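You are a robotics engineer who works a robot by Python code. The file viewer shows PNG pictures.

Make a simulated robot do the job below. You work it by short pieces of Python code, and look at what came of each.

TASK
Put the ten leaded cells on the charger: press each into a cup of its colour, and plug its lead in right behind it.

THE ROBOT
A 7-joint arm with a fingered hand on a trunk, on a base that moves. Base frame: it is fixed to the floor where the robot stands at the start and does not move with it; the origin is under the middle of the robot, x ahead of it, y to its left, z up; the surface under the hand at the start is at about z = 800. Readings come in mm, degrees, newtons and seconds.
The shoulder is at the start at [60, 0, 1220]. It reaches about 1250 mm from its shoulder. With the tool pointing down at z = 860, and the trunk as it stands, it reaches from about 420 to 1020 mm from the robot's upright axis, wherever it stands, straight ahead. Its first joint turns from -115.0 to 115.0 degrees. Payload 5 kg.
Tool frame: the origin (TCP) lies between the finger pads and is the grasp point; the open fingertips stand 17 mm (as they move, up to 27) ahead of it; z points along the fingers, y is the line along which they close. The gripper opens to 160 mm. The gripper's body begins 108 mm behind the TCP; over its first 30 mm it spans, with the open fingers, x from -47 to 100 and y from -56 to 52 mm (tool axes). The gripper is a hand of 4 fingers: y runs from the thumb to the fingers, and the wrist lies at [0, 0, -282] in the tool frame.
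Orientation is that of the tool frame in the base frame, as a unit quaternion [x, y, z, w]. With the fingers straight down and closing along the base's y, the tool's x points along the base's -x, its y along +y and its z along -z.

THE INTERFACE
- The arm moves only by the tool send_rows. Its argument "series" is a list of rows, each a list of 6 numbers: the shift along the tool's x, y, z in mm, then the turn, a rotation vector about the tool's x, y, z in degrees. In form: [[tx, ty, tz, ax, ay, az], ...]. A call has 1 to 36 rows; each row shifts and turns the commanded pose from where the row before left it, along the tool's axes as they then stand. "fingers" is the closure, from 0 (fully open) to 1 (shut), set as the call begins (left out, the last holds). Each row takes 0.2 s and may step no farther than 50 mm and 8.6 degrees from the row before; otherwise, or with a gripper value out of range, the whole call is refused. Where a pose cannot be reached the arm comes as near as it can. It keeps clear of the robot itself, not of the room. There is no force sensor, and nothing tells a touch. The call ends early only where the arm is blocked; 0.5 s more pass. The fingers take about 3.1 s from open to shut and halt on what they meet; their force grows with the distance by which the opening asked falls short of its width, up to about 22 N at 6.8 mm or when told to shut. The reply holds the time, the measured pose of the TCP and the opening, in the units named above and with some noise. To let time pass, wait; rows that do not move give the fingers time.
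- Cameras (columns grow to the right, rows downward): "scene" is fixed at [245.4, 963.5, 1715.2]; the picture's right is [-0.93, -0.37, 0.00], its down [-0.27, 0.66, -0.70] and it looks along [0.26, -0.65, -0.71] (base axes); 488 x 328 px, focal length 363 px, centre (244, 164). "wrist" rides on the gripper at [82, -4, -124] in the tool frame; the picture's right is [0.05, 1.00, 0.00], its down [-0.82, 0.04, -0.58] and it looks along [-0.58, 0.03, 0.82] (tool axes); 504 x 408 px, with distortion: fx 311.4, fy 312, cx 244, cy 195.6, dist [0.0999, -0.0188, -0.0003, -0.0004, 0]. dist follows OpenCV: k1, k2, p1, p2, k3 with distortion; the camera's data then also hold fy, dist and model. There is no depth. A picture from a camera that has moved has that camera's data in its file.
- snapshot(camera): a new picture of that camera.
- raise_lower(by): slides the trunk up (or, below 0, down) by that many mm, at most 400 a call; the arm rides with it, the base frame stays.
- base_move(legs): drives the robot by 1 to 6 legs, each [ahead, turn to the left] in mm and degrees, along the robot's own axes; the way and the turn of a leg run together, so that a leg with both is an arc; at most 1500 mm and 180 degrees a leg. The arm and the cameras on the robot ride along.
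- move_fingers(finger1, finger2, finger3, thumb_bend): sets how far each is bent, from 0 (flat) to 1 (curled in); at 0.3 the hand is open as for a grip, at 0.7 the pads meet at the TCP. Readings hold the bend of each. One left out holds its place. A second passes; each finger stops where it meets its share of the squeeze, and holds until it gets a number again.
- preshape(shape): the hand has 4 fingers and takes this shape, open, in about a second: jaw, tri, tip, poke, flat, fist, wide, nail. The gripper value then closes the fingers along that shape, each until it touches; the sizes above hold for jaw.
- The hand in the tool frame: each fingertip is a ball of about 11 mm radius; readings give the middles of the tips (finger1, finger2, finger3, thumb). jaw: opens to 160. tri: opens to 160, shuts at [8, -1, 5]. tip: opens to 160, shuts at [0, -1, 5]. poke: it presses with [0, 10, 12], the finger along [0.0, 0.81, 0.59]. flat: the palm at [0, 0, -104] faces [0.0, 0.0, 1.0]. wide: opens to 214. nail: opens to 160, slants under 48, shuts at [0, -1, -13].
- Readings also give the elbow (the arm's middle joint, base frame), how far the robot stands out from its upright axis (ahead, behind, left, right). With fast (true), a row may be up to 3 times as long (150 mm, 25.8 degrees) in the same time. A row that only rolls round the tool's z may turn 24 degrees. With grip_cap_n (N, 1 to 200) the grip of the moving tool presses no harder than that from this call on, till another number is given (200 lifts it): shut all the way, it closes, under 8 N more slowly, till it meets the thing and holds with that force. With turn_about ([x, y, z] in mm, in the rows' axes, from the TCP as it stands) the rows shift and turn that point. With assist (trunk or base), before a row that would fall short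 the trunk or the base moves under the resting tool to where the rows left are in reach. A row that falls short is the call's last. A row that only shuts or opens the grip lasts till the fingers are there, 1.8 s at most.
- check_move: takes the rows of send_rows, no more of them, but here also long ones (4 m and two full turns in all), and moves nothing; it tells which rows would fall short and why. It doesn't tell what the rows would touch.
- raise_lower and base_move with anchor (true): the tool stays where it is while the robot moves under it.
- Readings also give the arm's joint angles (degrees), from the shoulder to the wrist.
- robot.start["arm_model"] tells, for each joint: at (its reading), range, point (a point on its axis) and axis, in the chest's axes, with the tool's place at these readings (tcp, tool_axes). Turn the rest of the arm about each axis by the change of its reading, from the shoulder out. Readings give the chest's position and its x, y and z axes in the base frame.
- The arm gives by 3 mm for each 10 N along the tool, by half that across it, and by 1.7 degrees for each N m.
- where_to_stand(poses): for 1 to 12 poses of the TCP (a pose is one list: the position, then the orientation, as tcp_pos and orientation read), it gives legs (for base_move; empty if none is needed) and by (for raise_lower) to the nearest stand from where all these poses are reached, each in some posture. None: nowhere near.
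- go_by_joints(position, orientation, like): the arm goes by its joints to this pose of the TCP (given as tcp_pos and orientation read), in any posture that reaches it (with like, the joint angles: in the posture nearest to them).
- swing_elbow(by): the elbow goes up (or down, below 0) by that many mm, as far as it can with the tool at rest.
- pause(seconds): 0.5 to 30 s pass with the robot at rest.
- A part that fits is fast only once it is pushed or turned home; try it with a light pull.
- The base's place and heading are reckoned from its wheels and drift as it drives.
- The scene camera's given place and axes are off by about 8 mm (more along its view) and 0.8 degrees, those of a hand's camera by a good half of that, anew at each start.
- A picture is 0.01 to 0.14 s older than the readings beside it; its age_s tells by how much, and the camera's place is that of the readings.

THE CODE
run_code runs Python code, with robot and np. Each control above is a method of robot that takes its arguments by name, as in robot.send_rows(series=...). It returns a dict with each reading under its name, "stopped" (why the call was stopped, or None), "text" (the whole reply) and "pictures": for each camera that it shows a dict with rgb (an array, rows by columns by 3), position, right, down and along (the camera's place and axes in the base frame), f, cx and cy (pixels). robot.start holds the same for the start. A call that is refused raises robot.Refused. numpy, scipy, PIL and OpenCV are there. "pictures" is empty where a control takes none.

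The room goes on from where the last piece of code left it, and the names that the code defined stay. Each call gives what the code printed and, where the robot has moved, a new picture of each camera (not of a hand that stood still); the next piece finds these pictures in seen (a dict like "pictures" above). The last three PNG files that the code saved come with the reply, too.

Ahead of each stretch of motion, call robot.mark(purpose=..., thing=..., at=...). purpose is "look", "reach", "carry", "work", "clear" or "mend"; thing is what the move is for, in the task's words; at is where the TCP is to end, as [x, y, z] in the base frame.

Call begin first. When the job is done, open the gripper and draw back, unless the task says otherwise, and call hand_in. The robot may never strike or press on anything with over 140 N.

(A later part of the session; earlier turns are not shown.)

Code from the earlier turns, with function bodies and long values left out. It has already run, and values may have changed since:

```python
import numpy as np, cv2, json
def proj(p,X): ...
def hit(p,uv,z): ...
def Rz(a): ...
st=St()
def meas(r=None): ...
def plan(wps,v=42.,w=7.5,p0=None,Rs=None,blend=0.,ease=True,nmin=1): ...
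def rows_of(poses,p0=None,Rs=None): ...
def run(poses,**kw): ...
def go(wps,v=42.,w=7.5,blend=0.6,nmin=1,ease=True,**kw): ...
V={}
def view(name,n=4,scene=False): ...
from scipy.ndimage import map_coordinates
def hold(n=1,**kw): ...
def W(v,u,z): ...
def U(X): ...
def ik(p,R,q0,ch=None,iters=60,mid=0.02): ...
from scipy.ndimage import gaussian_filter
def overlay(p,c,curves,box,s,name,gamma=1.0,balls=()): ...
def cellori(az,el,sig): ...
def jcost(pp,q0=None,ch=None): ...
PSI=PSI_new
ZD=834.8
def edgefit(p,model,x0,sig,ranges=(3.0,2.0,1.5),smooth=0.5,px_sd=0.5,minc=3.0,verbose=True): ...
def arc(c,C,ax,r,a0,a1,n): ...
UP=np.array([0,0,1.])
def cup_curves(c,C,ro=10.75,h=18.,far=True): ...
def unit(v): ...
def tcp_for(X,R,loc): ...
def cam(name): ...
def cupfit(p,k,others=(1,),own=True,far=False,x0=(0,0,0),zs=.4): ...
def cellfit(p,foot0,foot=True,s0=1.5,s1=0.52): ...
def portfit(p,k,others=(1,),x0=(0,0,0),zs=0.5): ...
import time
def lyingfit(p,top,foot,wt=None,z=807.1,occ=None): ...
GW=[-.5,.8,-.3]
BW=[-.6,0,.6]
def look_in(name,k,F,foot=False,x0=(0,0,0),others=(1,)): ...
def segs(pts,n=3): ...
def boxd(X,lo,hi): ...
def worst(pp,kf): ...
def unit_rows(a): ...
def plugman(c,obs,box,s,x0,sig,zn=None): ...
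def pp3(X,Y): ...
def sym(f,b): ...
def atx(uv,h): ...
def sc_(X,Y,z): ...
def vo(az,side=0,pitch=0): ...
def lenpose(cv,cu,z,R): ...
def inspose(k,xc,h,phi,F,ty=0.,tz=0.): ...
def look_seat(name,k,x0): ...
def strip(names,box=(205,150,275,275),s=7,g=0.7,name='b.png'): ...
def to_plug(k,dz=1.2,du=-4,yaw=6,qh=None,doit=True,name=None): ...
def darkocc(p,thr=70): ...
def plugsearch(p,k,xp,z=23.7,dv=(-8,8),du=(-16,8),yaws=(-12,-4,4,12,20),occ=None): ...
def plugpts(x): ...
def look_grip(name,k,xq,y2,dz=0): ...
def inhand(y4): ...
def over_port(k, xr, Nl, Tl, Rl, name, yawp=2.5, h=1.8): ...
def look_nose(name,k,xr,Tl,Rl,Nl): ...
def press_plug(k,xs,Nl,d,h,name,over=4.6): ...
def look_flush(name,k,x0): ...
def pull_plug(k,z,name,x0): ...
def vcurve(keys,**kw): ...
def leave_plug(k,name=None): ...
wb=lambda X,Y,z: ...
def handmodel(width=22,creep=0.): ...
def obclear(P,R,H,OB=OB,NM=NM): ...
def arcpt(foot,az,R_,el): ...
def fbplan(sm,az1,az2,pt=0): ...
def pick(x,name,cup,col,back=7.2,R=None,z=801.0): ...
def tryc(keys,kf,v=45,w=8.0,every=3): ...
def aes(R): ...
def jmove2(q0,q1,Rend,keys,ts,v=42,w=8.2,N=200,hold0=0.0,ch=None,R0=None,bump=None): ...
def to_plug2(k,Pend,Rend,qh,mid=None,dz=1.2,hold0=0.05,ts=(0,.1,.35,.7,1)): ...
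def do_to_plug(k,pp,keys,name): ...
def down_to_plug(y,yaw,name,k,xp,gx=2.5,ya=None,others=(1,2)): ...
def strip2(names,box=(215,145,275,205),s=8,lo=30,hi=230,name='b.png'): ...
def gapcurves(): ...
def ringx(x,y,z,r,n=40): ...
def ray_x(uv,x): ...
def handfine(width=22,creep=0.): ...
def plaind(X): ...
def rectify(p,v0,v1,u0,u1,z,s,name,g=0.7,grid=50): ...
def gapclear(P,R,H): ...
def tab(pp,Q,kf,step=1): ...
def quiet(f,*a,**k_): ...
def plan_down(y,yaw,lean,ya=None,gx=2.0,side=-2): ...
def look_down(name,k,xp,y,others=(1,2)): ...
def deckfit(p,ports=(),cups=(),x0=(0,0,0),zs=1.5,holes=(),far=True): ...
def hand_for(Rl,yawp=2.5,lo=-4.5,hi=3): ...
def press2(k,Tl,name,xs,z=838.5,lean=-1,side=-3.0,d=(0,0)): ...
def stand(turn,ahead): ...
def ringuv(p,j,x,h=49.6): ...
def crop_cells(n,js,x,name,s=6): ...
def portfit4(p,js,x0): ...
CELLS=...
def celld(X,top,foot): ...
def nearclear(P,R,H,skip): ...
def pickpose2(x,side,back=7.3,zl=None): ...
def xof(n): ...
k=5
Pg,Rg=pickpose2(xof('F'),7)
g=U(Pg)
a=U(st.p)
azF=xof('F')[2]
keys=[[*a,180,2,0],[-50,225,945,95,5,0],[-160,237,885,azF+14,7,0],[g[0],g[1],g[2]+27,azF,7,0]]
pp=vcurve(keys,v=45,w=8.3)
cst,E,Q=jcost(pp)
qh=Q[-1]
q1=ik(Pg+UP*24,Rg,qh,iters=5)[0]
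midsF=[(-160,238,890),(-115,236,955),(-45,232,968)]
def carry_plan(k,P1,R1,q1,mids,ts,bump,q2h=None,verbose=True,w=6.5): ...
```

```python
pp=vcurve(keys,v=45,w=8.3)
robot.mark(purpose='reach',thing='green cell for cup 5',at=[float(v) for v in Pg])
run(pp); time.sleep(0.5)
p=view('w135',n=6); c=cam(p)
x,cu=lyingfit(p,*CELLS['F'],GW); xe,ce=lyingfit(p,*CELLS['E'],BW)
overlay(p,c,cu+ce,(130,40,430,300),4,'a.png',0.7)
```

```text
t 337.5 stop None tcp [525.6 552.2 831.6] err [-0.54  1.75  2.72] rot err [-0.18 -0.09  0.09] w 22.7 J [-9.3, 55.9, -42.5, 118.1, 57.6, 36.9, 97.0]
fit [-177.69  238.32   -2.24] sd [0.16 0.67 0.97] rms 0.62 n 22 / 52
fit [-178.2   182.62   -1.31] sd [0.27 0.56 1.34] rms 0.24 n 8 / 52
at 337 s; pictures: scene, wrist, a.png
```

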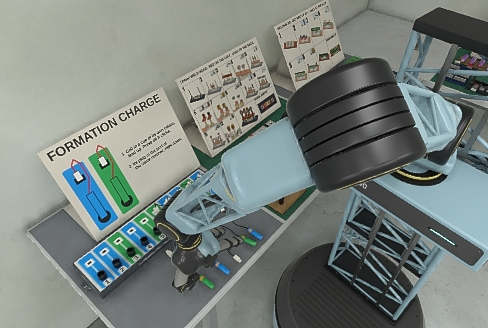

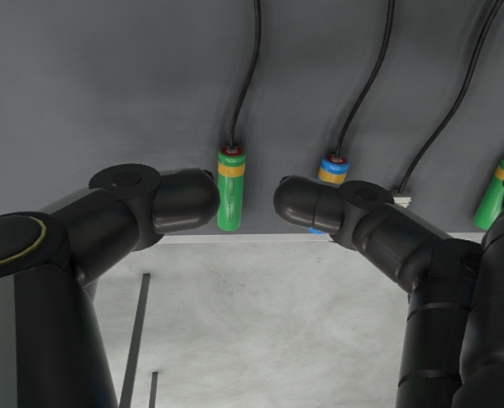

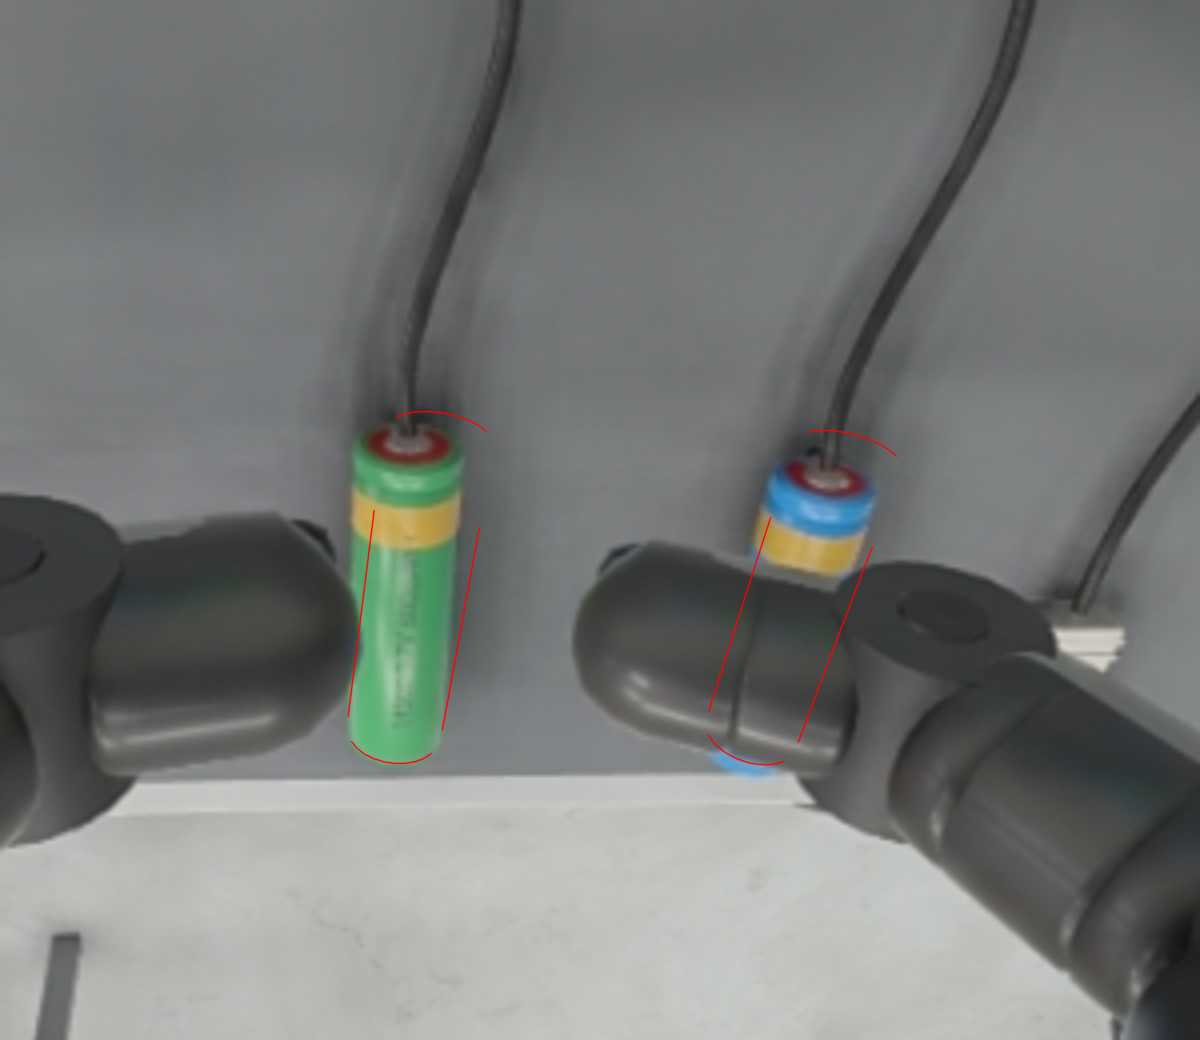

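```python
def lyingfit2(p,top,foot,wt,z=807.1):
    c=cam(p); g=gaussian_filter(p['rgb']@np.array(wt),0.7); az0=np.degrees(np.arctan2(top[1]-foot[1],top[0]-foot[0]))
    red=gaussian_filter(p['rgb']@np.array([.6,-.3,-.3]),0.7)
    def sc(v_,u_,az):
        ax=Rz(PSI+az)[:,0]; T=W(v_,u_,z); ny=np.cross(UP,ax); pts=np.array([T-ax*s+ny*t+UP*4 for s in np.linspace(16,47,8) for t in (-5,0,5)])
        ring=np.array([T+4*(np.cos(a_)*ny+np.sin(a_)*UP) for a_ in np.linspace(0,6.28,10)])
        f=lambda im,P: map_coordinates(im,proj(c,P)[:,::-1].T,order=1).mean()
        return f(g,pts)+f(red,ring)
    _,v_,u_,az=max((sc(top[0]+a_,top[1]+b_,az0+d_),top[0]+a_,top[1]+b_,az0+d_) for a_ in np.arange(-6,6.1,1) for b_ in np.arange(-7,7.1,1) for d_ in (-6,-3,0,3,6))
    return lyingfit(p,(v_,u_),(v_-49.5*np.cos(np.radians(az)),u_-49.5*np.sin(np.radians(az))),wt,z=z)
x,cu=lyingfit2(p,*CELLS['F'],GW); xe,ce=lyingfit2(p,*CELLS['E'],BW)
overlay(p,c,cu+ce,(130,40,430,300),4,'a.png',0.7); print(U(hit(c,(232,150.7),807.1)))
```

```text
fit [-177.62  242.45    2.63] sd [0.17 0.29 0.52] rms 0.57 n 34 / 52
fit [-183.07  184.08   -2.34] sd [0.26 1.16 5.27] rms 0.57 n 10 / 52
[-179.09  242.02  807.1 ]
at 337 s; pictures: a.png
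```

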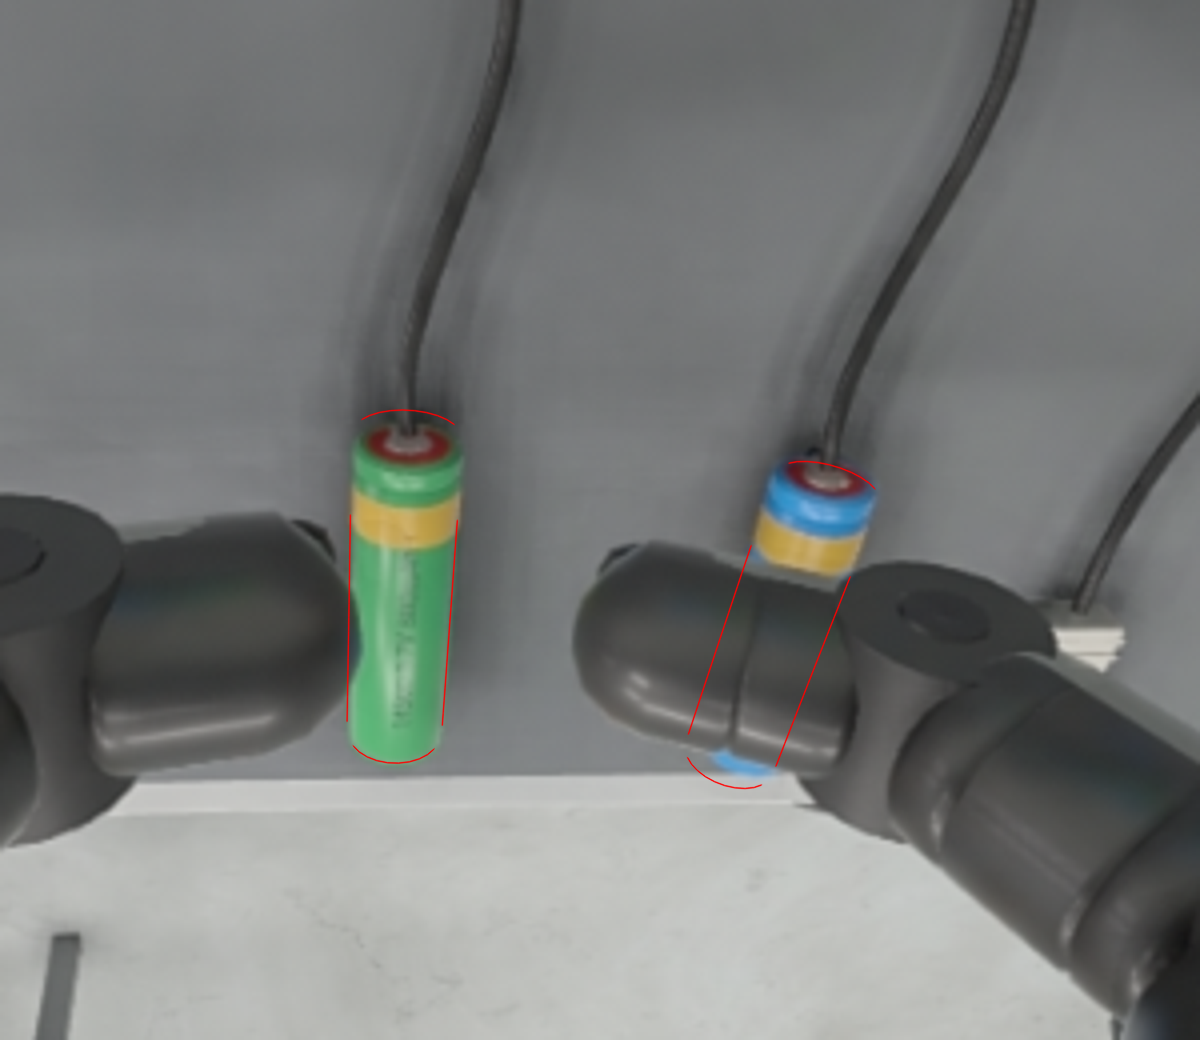

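```python
def pick2(x,side,name,cup,col,back=7.3,dz=-0.8,f=0.89):
    Pg,Rg=pickpose2(x,side,back); Pg=Pg+UP*dz
    go([(Pg+UP*11,Rg,10),(Pg,Rg,5)],ease=False,blend=0.3,fingers=f)
    r=hold(1,fingers=1.0,grip_cap_n=5); assert r['width']>4
    robot.mark(purpose='carry',thing='%s cell to cup %d'%(col,cup),at=[float(v) for v in W(0,46*(10-cup),878)])
    go([(Pg+UP*24,Rg)],v=8,ease=False); time.sleep(0.4)
    p=view(name,n=6); y,ce=cellfit(p,[-43.3,-2.3,-3.6],foot=True); overlay(p,cam(p),ce,(100,20,400,300),4,'a.png',0.7); print(st.last['fingertips']); return y
x[0]=-178.1
y=pick2(x,7,'w136',5,'green'); print(y)
```

```text
t 338.6 stop None tcp [528.7 554.  801.5] err [1.9  1.15 0.42] rot err [-0.09 -0.18 -0.27] w 17.6 J [-7.6, 58.3, -39.9, 116.9, 59.8, 35.1, 95.7]
t 339.7 stop None tcp [528.8 553.8 801.7] err [2.   0.95 0.62] rot err [-0.19 -0.05 -0.26] w 7.6 J [-7.6, 58.2, -39.9, 116.9, 59.8, 35.1, 95.6]
t 340.8 stop None tcp [527.2 552.7 827.1] err [ 0.4  -0.15  2.02] rot err [-0.06  0.05 -0.25] w 6.0 J [-9.2, 56.2, -42.3, 117.9, 58.0, 36.8, 96.6]
fit [-45.21  -1.69  -2.93  -0.     0.  ] sd [0.54 0.25 0.59 0.01 0.01] rms 0.23 n 52 / 68
[[29.9, 100.4, 1.8], [-0.2, 13.3, -12.1], [-29.9, 99.3, 1.7], [0.2, -17.2, -13.3]]
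[-45.21  -1.69  -2.93  -0.     0.  ]
at 341 s; pictures: scene, wrist, a.png
```

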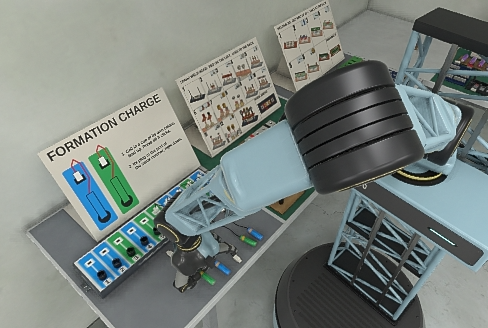

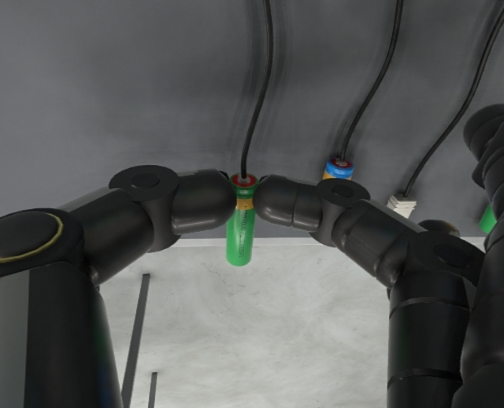

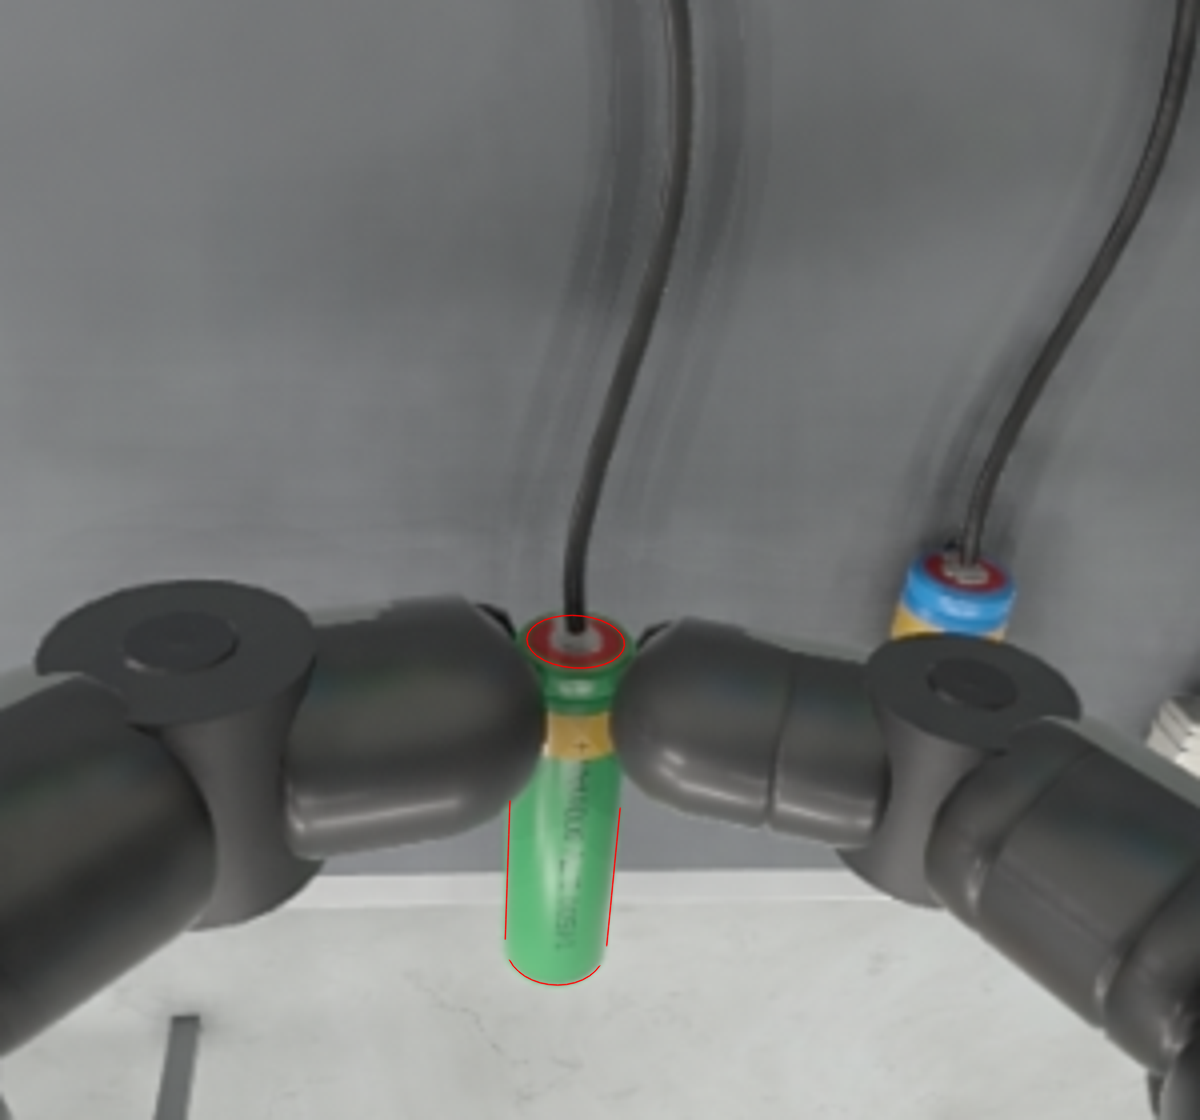

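```python
FT=y[:3].copy(); TY=y[3]; q1=np.array(st.last['joint angles']); a=U(st.p)
midsF=[(-162,240,890),(-118,237,955),(-48,232,970)]
for b7 in (-4,-7):
    pp,Q=carry_plan(k,st.p.copy(),st.R,q1,midsF,[0,.2,.48,.8,1],[0,0,0,0,-10,-12,b7],q2h=[-7,70,-26,110,100,-66,84])
tab(pp,Q,4); print(robot.check_move(series=rows_of(pp))['text'])
```

```text
[0, 0, 0, 0, -10, -12, -4] 17 1307 0.0 J4 135.0 step 11.0 end [-13.  74. -34. 110. 105. -59.  83.] sig -36.0 -1.0 at76 -31.0
[0, 0, 0, 0, -10, -12, -7] 17 1283 0.0 J4 135.0 step 10.0 end [-14.  74. -35. 110. 106. -58.  82.] sig -42.0 -2.0 at76 -37.0
0 [-183.  239.  834.] [-10.  55. -42. 119.  60.  34.  95.] el 2 sig -6 azx 3 34 table
1 [-177.  240.  854.] [-12.  52. -42. 123.  62.  26.  91.] el 8 sig -4 azx 5 55 table
2 [-170.  240.  873.] [-13.  49. -42. 126.  65.  19.  88.] el 14 sig -3 azx 7 74 table
3 [-162.  240.  890.] [-14.  46. -41. 129.  67.  10.  84.] el 20 sig -2 azx 9 87 table
4 [-154.  240.  907.] [-13.  43. -37. 131.  69.   1.  81.] el 26 sig -2 azx 11 96 leads
5 [-144.  239.  925.] [-11.  40. -33. 133.  68. -10.  80.] el 33 sig -3 azx 13 94 leads
6 [-134.  238.  940.] [-12.  40. -32. 134.  67. -17.  82.] el 39 sig -5 azx 14 96 leads
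7 [-123.  237.  952.] [-14.  41. -32. 135.  67. -23.  83.] el 45 sig -8 azx 17 101 leads
8 [-112.  237.  958.] [-16.  44. -33. 134.  69. -29.  84.] el 51 sig -12 azx 20 105 leads
9 [-98. 236. 962.] [-18.  48. -34. 133.  72. -33.  84.] el 56 sig -17 azx 23 99 leads
10 [-84. 235. 966.] [-20.  52. -35. 132.  76. -38.  84.] el 62 sig -22 azx 26 92 leads
11 [-68. 233. 969.] [-20.  56. -36. 129.  80. -42.  84.] el 68 sig -28 azx 28 82 leads
12 [-52. 232. 970.] [-20.  60. -36. 126.  86. -45.  83.] el 73 sig -33 azx 29 72 leads
13 [-37. 231. 967.] [-19.  64. -36. 122.  92. -49.  83.] el 78 sig -37 azx 30 60 leads
14 [-22. 230. 957.] [-17.  68. -36. 118.  98. -52.  83.] el 83 sig -42 azx 31 42 leads
15 [ -6. 229. 941.] [-15.  73. -35. 112. 103. -56.  82.] el 88 sig -48 azx 33 22 leads
16 [ -0. 228. 935.] [-14.  74. -35. 110. 106. -58.  82.] el 90 sig -27 azx 10 14 leads
every row is in reach
fingertips at the last pose, as now bent (base frame): [[644.0, 403.0, 967.0], [683.0, 483.0, 937.0], [644.0, 403.0, 907.0], [698.0, 508.0, 937.0]]
at 341 s; pictures: scene, wrist
```

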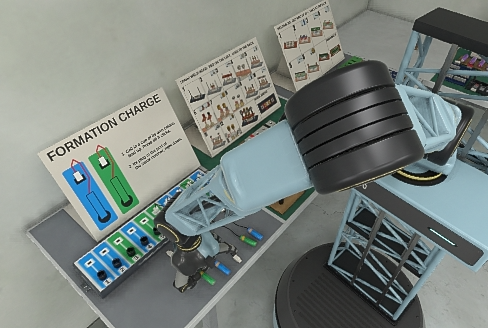

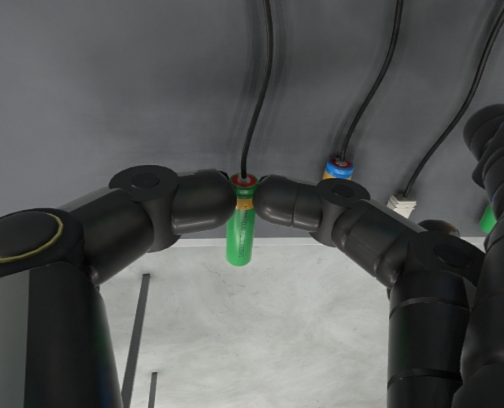

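```python
def hover_cup(pp,k,name,FT,others=(1,)):
    run(pp); time.sleep(0.6)
    p=view(name,n=6,scene=True); c=cam(p)
    xc,cu=cupfit(p,k,others=others,far=True,zs=1.5,x0=(0,1.7,-1)); y,ce=cellfit(p,FT,foot=True)
    overlay(p,c,cu+ce,(100,60,400,400),3,'a.png',0.7); print(y); return xc,y
xc,y=hover_cup(pp,k,'w137',FT)
```

```text
t 344.7 stop None tcp [701.1 485.5 937.1] err [1.66 0.78 2.1 ] rot err [ 0.04 -0.08 -0.02] w 5.2 J [-15.1, 74.2, -35.7, 110.2, 106.0, -56.6, 81.8]
fit [-0.9   2.83 -3.36] sd [0.19 0.05 0.28] rms 0.36 n 108 / 112
fit [-45.64  -2.41  -2.83   0.01   0.02] sd [0.44 0.2  0.58 0.   0.01] rms 0.39 n 41 / 68
[-45.64  -2.41  -2.83   0.01   0.02]
at 345 s; pictures: scene, wrist, a.png
```

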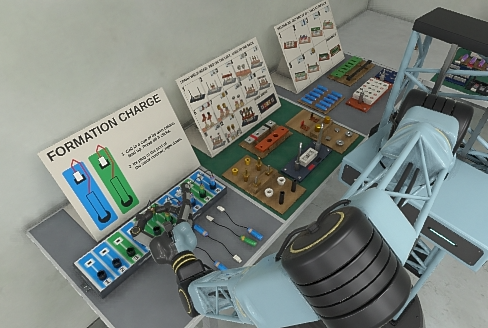

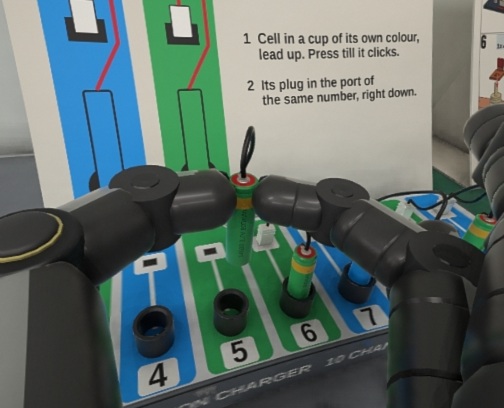

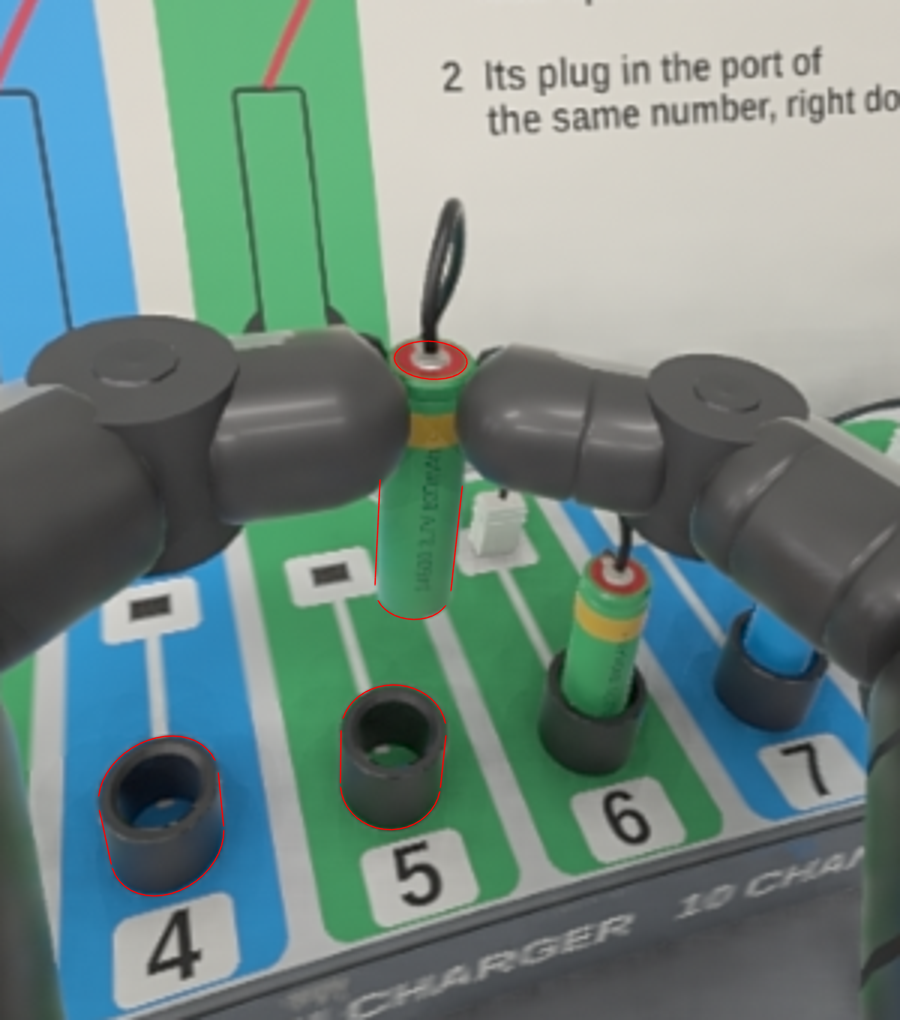

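```python
FT=np.array([-45.5,-2.2,-2.9]); TY=0.006
go([inspose(k,xc,36,14,FT,TY)+(14,),inspose(k,xc+[0,0,1],20.5,14,FT,TY)+(9,)],w=5); time.sleep(0.4)
xc2,y=look_in('w138',k,FT,x0=xc); print(y)
```

```text
t 346.6 stop None tcp [702.3 488.7 900.5] err [0.79 2.28 2.04] rot err [0.24 0.   0.34] w 4.8 J [-15.7, 78.7, -35.6, 109.1, 104.2, -55.0, 86.0]
fit [-0.34  2.13 -3.37] sd [0.19 0.05 0.25] rms 0.39 n 88 / 92
fit [-45.36  -2.15  -2.67   0.01   0.01] sd [0.45 0.26 0.63 0.01 0.01] rms 0.36 n 38 / 54
foot rel deck [-0.36  0.59 21.65] with F [-0.57  0.7  21.51]
[-45.36  -2.15  -2.67   0.01   0.01]
at 347 s; pictures: scene, wrist, a.png
```

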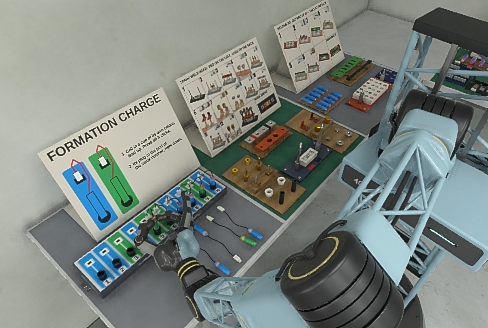

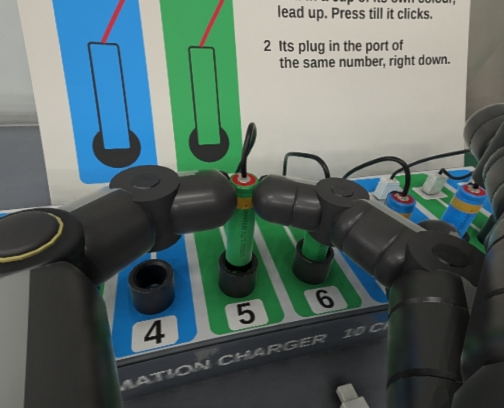

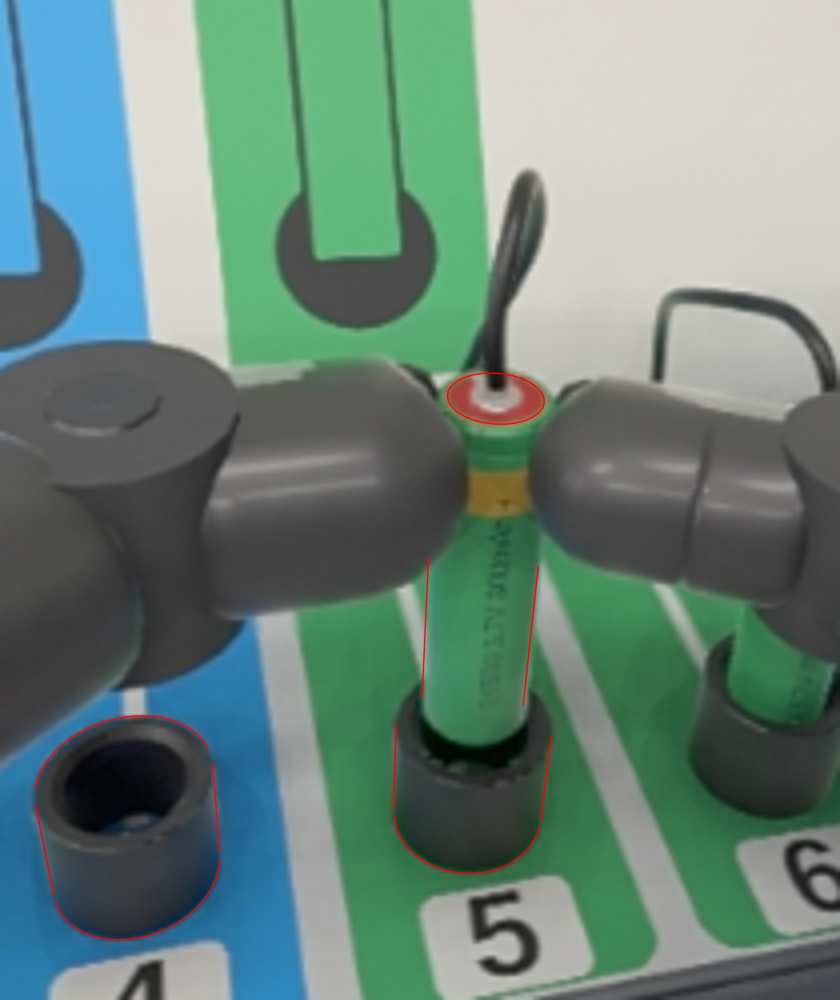

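```python
def seat(k,xc2,FT,TY,name,col,ph0=14,ph1=19,hend=-5.3):
    run([inspose(k,xc2,h,ph,FT,TY) for h,ph in ((19.5,ph0),(17.3,ph0),(13,ph0+1),(8.8,ph1))])
    e0=meas()[0][2]-st.p[2]; assert e0<3.8,e0
    Pe,Re=inspose(k,xc2,hend,ph1,FT,TY)
    robot.mark(purpose='work',thing='press the %s cell into cup %d'%(col,10-k),at=[float(v) for v in Pe])
    run([(st.p.copy(),st.R)]*3+plan([(Pe,Re)],v=2.9,ease=False),fingers=1.0,grip_cap_n=25); time.sleep(0.4)
    xs=look_seat(name,k,xc2+[0,0,-4]); print(U(st.p)); return xs
FT=np.array([-45.4,-2.0,-2.8]); TY=0.008
xs=seat(k,xc2,FT,TY,'w139','green')
```

```text
t 347.8 stop None tcp [701.9 487.  887.9] err [0.26 1.24 2.25] rot err [ 0.07 -0.26 -0.05] w 4.9 J [-12.9, 78.9, -33.2, 104.7, 110.0, -58.4, 80.0]
t 349.6 stop None tcp [702.2 487.9 878.8] err [0.56 2.14 7.25] rot err [-0.09  0.    0.2 ] w 2.4 J [-12.7, 80.0, -32.9, 103.8, 110.4, -58.8, 80.6]
fit [-0.16  2.3  -7.58] sd [0.59 0.24 0.74] rms 0.44 n 34 / 36
fit [ 0.23  0.07 49.62] sd [0.45 0.2  0.31] rms 0.21 n 32 / 32
fit [ 0.07  1.48 51.16] sd [0.38 0.32 0.27] rms 0.25 n 32 / 32
top vs neighbour -1.5406381675239942 [[30.3, 95.0, 3.8], [0.3, 11.9, -10.5], [-29.6, 95.1, 3.9], [0.3, -17.5, -13.1]]
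[  1.78 229.67 871.55]
at 350 s; pictures: scene, wrist, a.png
```

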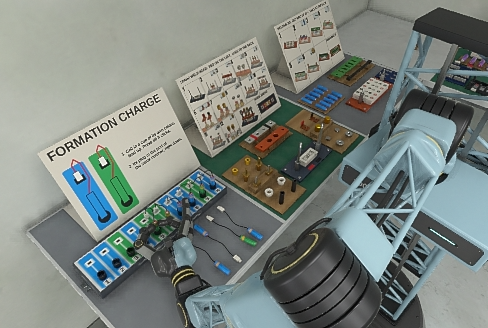

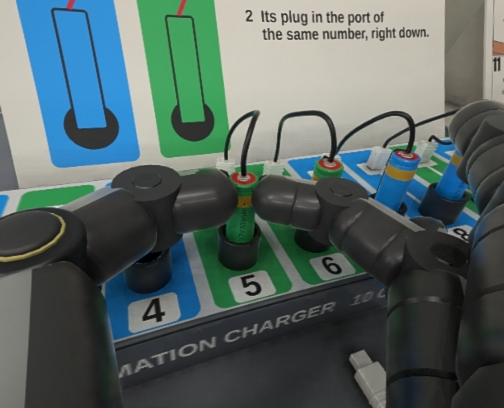

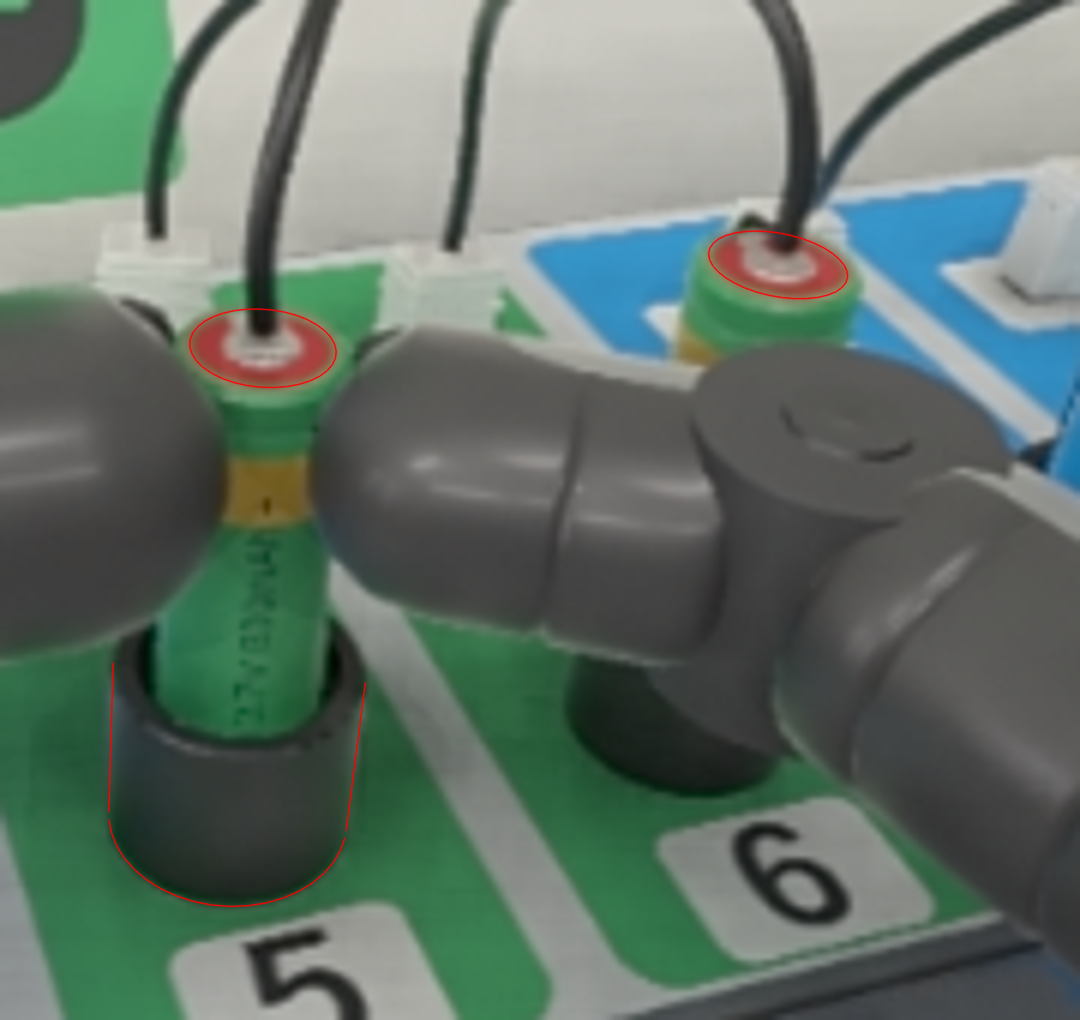

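```python
def pull_cell(k,z,name,x0):
    tgt=st.p.copy(); tgt[2]=z; m0=meas()[0][2]
    robot.mark(purpose='work',thing='light pull on the cell in cup %d'%(10-k),at=[float(v) for v in tgt])
    go([(tgt,st.R)],v=2.7,ease=False); time.sleep(0.4)
    x=look_seat(name,k,x0); print('hand rose',meas()[0][2]-m0); return x
xs2=pull_cell(k,879.2,'w140',xc2+[0,0,2])
```

```text
t 350.7 stop None tcp [701.7 488.9 879.7] err [0.06 3.14 0.5 ] rot err [ 0.14 -0.28  0.02] w 2.3 J [-12.8, 79.6, -32.9, 104.1, 110.2, -58.6, 80.5]
fit [ 0.23  2.02 -1.71] sd [0.62 0.26 0.79] rms 0.54 n 35 / 36
fit [ 0.17  0.17 51.01] sd [0.42 0.18 0.29] rms 0.18 n 32 / 32
fit [ 0.06  1.09 51.03] sd [0.38 0.32 0.27] rms 0.23 n 32 / 32
top vs neighbour -0.018006552906349782 [[30.3, 95.0, 3.8], [0.3, 11.9, -10.5], [-29.6, 95.1, 3.9], [0.3, -17.5, -13.1]]
hand rose 0.900000000000091
at 351 s; pictures: scene, wrist, a.png
```

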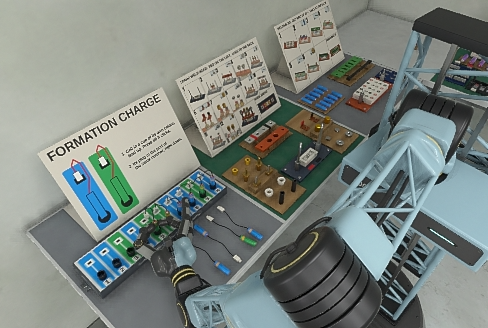

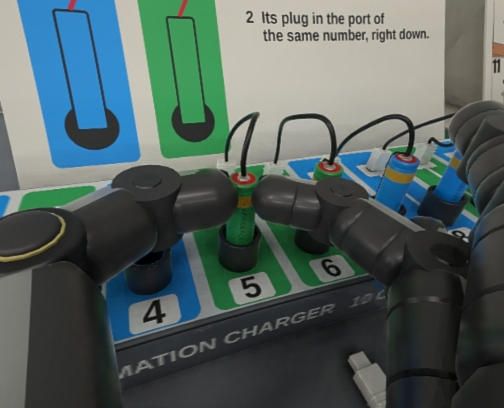

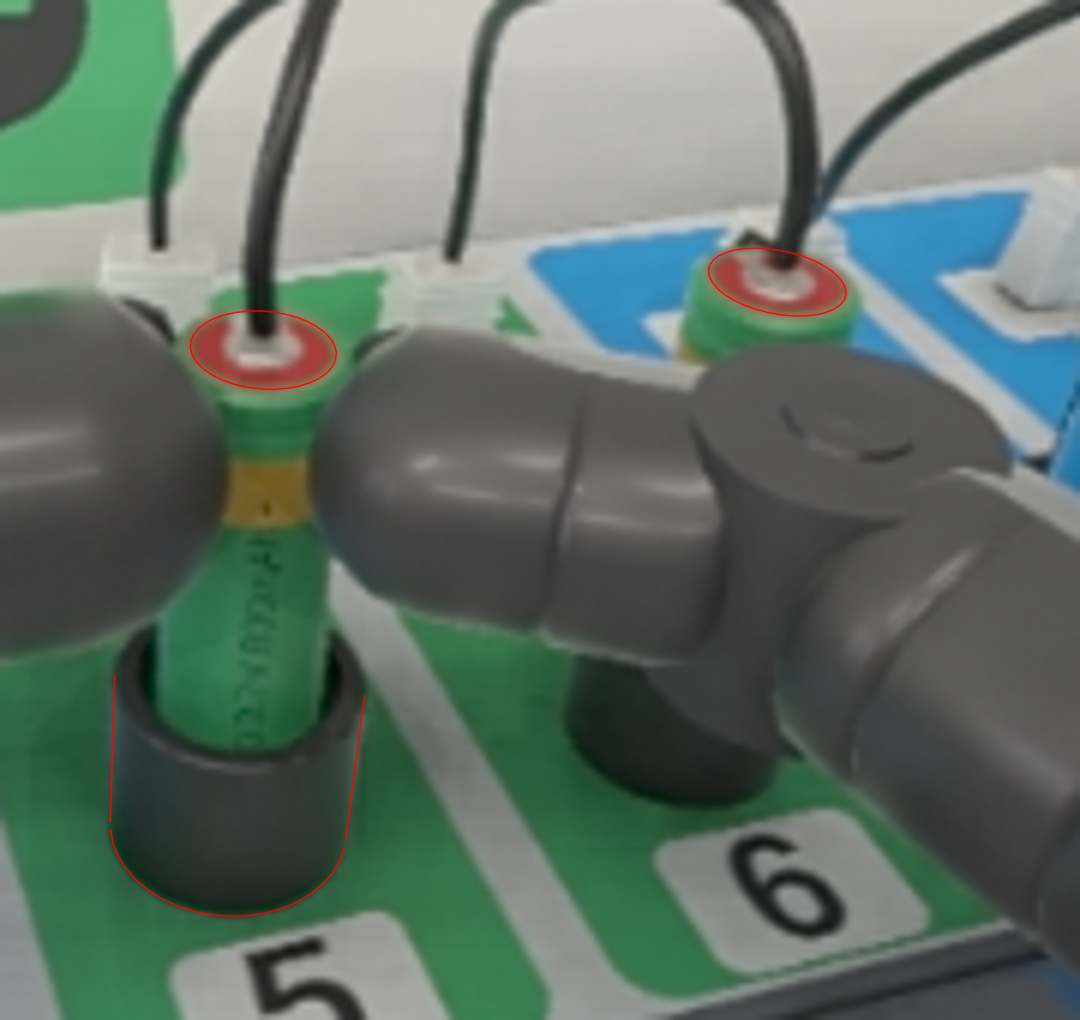

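```python
def rimfit(p,j,x0,zs=0.6):
    """local deck offset from the visible outline of the filled cup j"""
    c=cam(p)
    def m(x):
        C=W(*(x+[0,46*j,ZD])); out=cup_curves(c,C,10.77,17.8,False)
        out.append((c,arc(c,C+UP*17.8,UP,10.77,95,140,8),None,None)); out.append((c,arc(c,C+UP*17.8,UP,10.77,220,265,8),None,None))
        return out
    return edgefit(p,m,x0,[2,2,zs],ranges=(2,1.5,1.2),verbose=False),m
def ray(p,j,x):
    X,cv_=ringuv(p,j,x); c=cam(p); o=U(c['position'])-x-[0,46*j,ZD]; d=unit(U(X)-U(c['position'])); return o,d,cv_
def meet(rs):
    A=np.zeros((3,3)); b=np.zeros(3)
    for o,d in rs: M=np.eye(3)-np.outer(d,d); A+=M; b+=M@o
    X=np.linalg.solve(A,b); return X,[round(float(np.linalg.norm(np.cross(X-o,d))),2) for o,d in rs]
FR={}
for n,kk in (('w48',1),('w74',2),('w94',3),('w117',4),('w137',5)):
    x_,_=quiet(cupfit,V[n],kk,others=(1,),far=True,zs=1.5,x0=(0.5,2,-2)); o,d,_=ray(V[n],kk-1,x_); FR[kk-1]=(o,d)
    t=-o[0]/d[0]; print(n,'cell',11-kk,'x',np.round(x_,1),'at v=0:',np.round(o+d*t,2))
RE={}
for n,kk,js in (('w55',1,(0,1)),('w78',2,(1,2)),('w98',3,(2,3)),('w124',4,(3,4)),('w133',4,(3,4)),('w134',4,(3,4))):
    x_,_=quiet(portfit,V[n],kk,(1,2,3),x0=(-1.5,1.8,-.5),zs=1.5)
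    x2,_=quiet(deckfit,V[n],cups=(kk+1,kk+2),x0=x_+[1,0,0],zs=0.3)
    for j in js:
        o,d,_=ray(V[n],j,x2); t=(49.6-o[2])/d[2]; RE.setdefault(j,[]).append((n,o,d))
        print(n,'cell',10-j,'x',np.round(x2,1),'at h=49.6:',np.round(o+d*t,2),'meet',meet([FR[j],(o,d)]) if j in FR else '')
```

```text
w48 cell 10 x [ 1.2  1.8 -1. ] at v=0: [ 0.   -0.09 49.46]
w74 cell 9 x [ 0.8  2.2 -1.4] at v=0: [ 0.   -0.13 50.81]
w94 cell 8 x [ 1.5  2.5 -1.2] at v=0: [ 0.    0.37 49.71]
w117 cell 7 x [ 0.1  1.3 -2.8] at v=0: [ 0.    0.5  50.03]
w137 cell 6 x [-0.9  2.8 -3.4] at v=0: [ 0.    0.76 50.84]
w55 cell 10 x [0.5 2.7 0.4] at h=49.6: [-0.29  0.81 49.6 ] meet (array([-0.52,  0.7 , 50.22]), [0.29, 0.29])
w55 cell 9 x [0.5 2.7 0.4] at h=49.6: [ 1.06 -0.22 49.6 ] meet (array([ 0.82, -0.42, 50.1 ]), [0.25, 0.25])
w78 cell 9 x [-1.3  1.3 -0.8] at h=49.6: [ 1.42 -0.27 49.6 ] meet (array([ 1.21, -0.56, 49.65]), [0.37, 0.37])
w78 cell 8 x [-1.3  1.3 -0.8] at h=49.6: [ 0.4   0.52 49.6 ] meet (array([ 0.27,  0.39, 49.58]), [0.18, 0.18])
w98 cell 8 x [-0.3  2.   0.3] at h=49.6: [ 0.26  0.85 49.6 ] meet (array([ 0.16,  0.59, 49.6 ]), [0.28, 0.28])
w98 cell 7 x [-0.3  2.   0.3] at h=49.6: [ 0.27  0.51 49.6 ] meet (array([ 0.18,  0.46, 49.88]), [0.07, 0.07])
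w124 cell 7 x [-1.5  1.3 -0.8] at h=49.6: [-0.09  0.86 49.6 ] meet (array([-0.29,  0.89, 50.45]), [0.14, 0.14])
w124 cell 6 x [-1.5  1.3 -0.8] at h=49.6: [ 0.85  1.16 49.6 ] meet (array([ 0.45,  0.83, 50.64]), [0.33, 0.33])
w133 cell 7 x [ 0.9  1.  -1.4] at h=49.6: [-0.53  0.83 49.6 ] meet (array([-0.7 ,  1.12, 50.86]), [0.09, 0.09])
w133 cell 6 x [ 0.9  1.  -1.4] at h=49.6: [ 0.41  0.97 49.6 ] meet (array([ 0.15,  0.89, 50.8 ]), [0.19, 0.19])
w134 cell 7 x [-0.9  2.  -1.8] at h=49.6: [-0.03  0.81 49.6 ] meet (array([-0.16,  0.83, 50.26]), [0.18, 0.18])
w134 cell 6 x [-0.9  2.  -1.8] at h=49.6: [ 0.69  0.93 49.6 ] meet (array([ 0.43,  0.77, 50.52]), [0.26, 0.26])
at 351 s; pictures: none, as the robot has not moved
```

```python
tgt=st.p.copy(); tgt[2]=877.2
robot.mark(purpose='work',thing='press the green cell home again in cup 5',at=[float(v) for v in tgt-UP*6])
go([(tgt,st.R)],v=2.7,ease=False); time.sleep(0.4)
xs3=look_seat('w141',k,xc2)
```

```text
t 351.0 stop None tcp [701.9 488.7 879.9] err [0.26 2.94 2.7 ] rot err [ 0.14 -0.13  0.07] w 2.3 J [-12.7, 79.7, -32.9, 104.1, 110.1, -58.7, 80.6]
fit [-0.58  2.37 -3.51] sd [0.59 0.24 0.75] rms 0.39 n 31 / 36
fit [ 0.31  0.09 51.31] sd [0.51 0.22 0.35] rms 0.21 n 32 / 32
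fit [ 0.1   1.28 50.81] sd [0.39 0.33 0.28] rms 0.3 n 32 / 32
top vs neighbour 0.4960544140321943 [[30.3, 95.0, 3.8], [0.3, 11.9, -10.5], [-29.6, 95.1, 3.9], [0.3, -17.5, -13.1]]
at 351 s; pictures: scene, wrist, a.png
```

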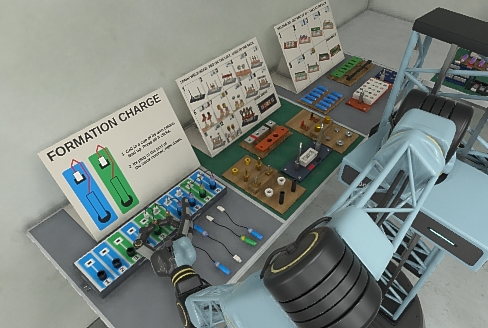

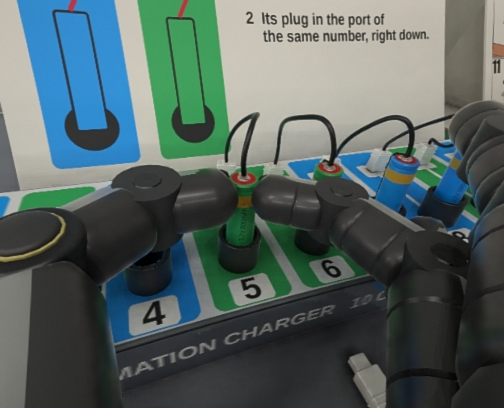

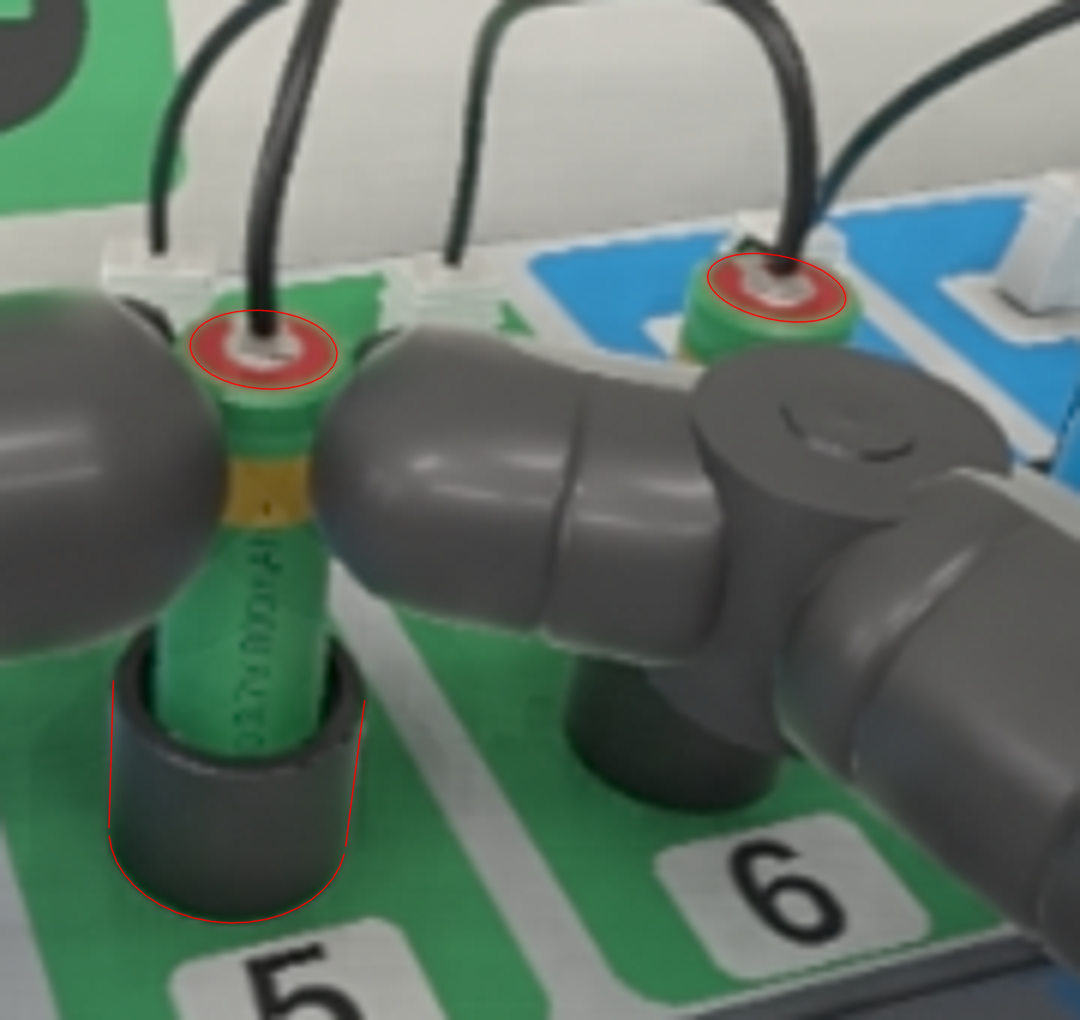

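```python
robot.mark(purpose='work',thing='lift the loosened cell clear of cup 5 and press it home again',at=[float(v) for v in W(1.8,229.7,896)])
tgt=st.p.copy(); tgt[2]=881.0
go([(tgt,st.R)],v=2.0,ease=False); time.sleep(0.3)
xs3=look_seat('w142',k,xc2+[0,0,1])
```

```text
t 351.9 stop None tcp [702.2 488.5 883.4] err [0.56 2.74 2.4 ] rot err [ 0.09 -0.18 -0.03] w 2.3 J [-12.8, 79.4, -33.0, 104.3, 110.1, -58.7, 80.4]
fit [ 0.42  1.8  -2.8 ] sd [0.63 0.26 0.81] rms 0.53 n 35 / 36
fit [ 0.17  0.28 53.72] sd [0.42 0.18 0.29] rms 0.18 n 32 / 32
fit [-0.01  1.03 51.23] sd [0.37 0.32 0.28] rms 0.23 n 32 / 32
top vs neighbour 2.4876083527604393 [[30.3, 95.0, 3.8], [0.3, 11.9, -10.5], [-29.6, 95.1, 3.9], [0.3, -17.5, -13.1]]
at 352 s; pictures: scene, wrist, a.png
```

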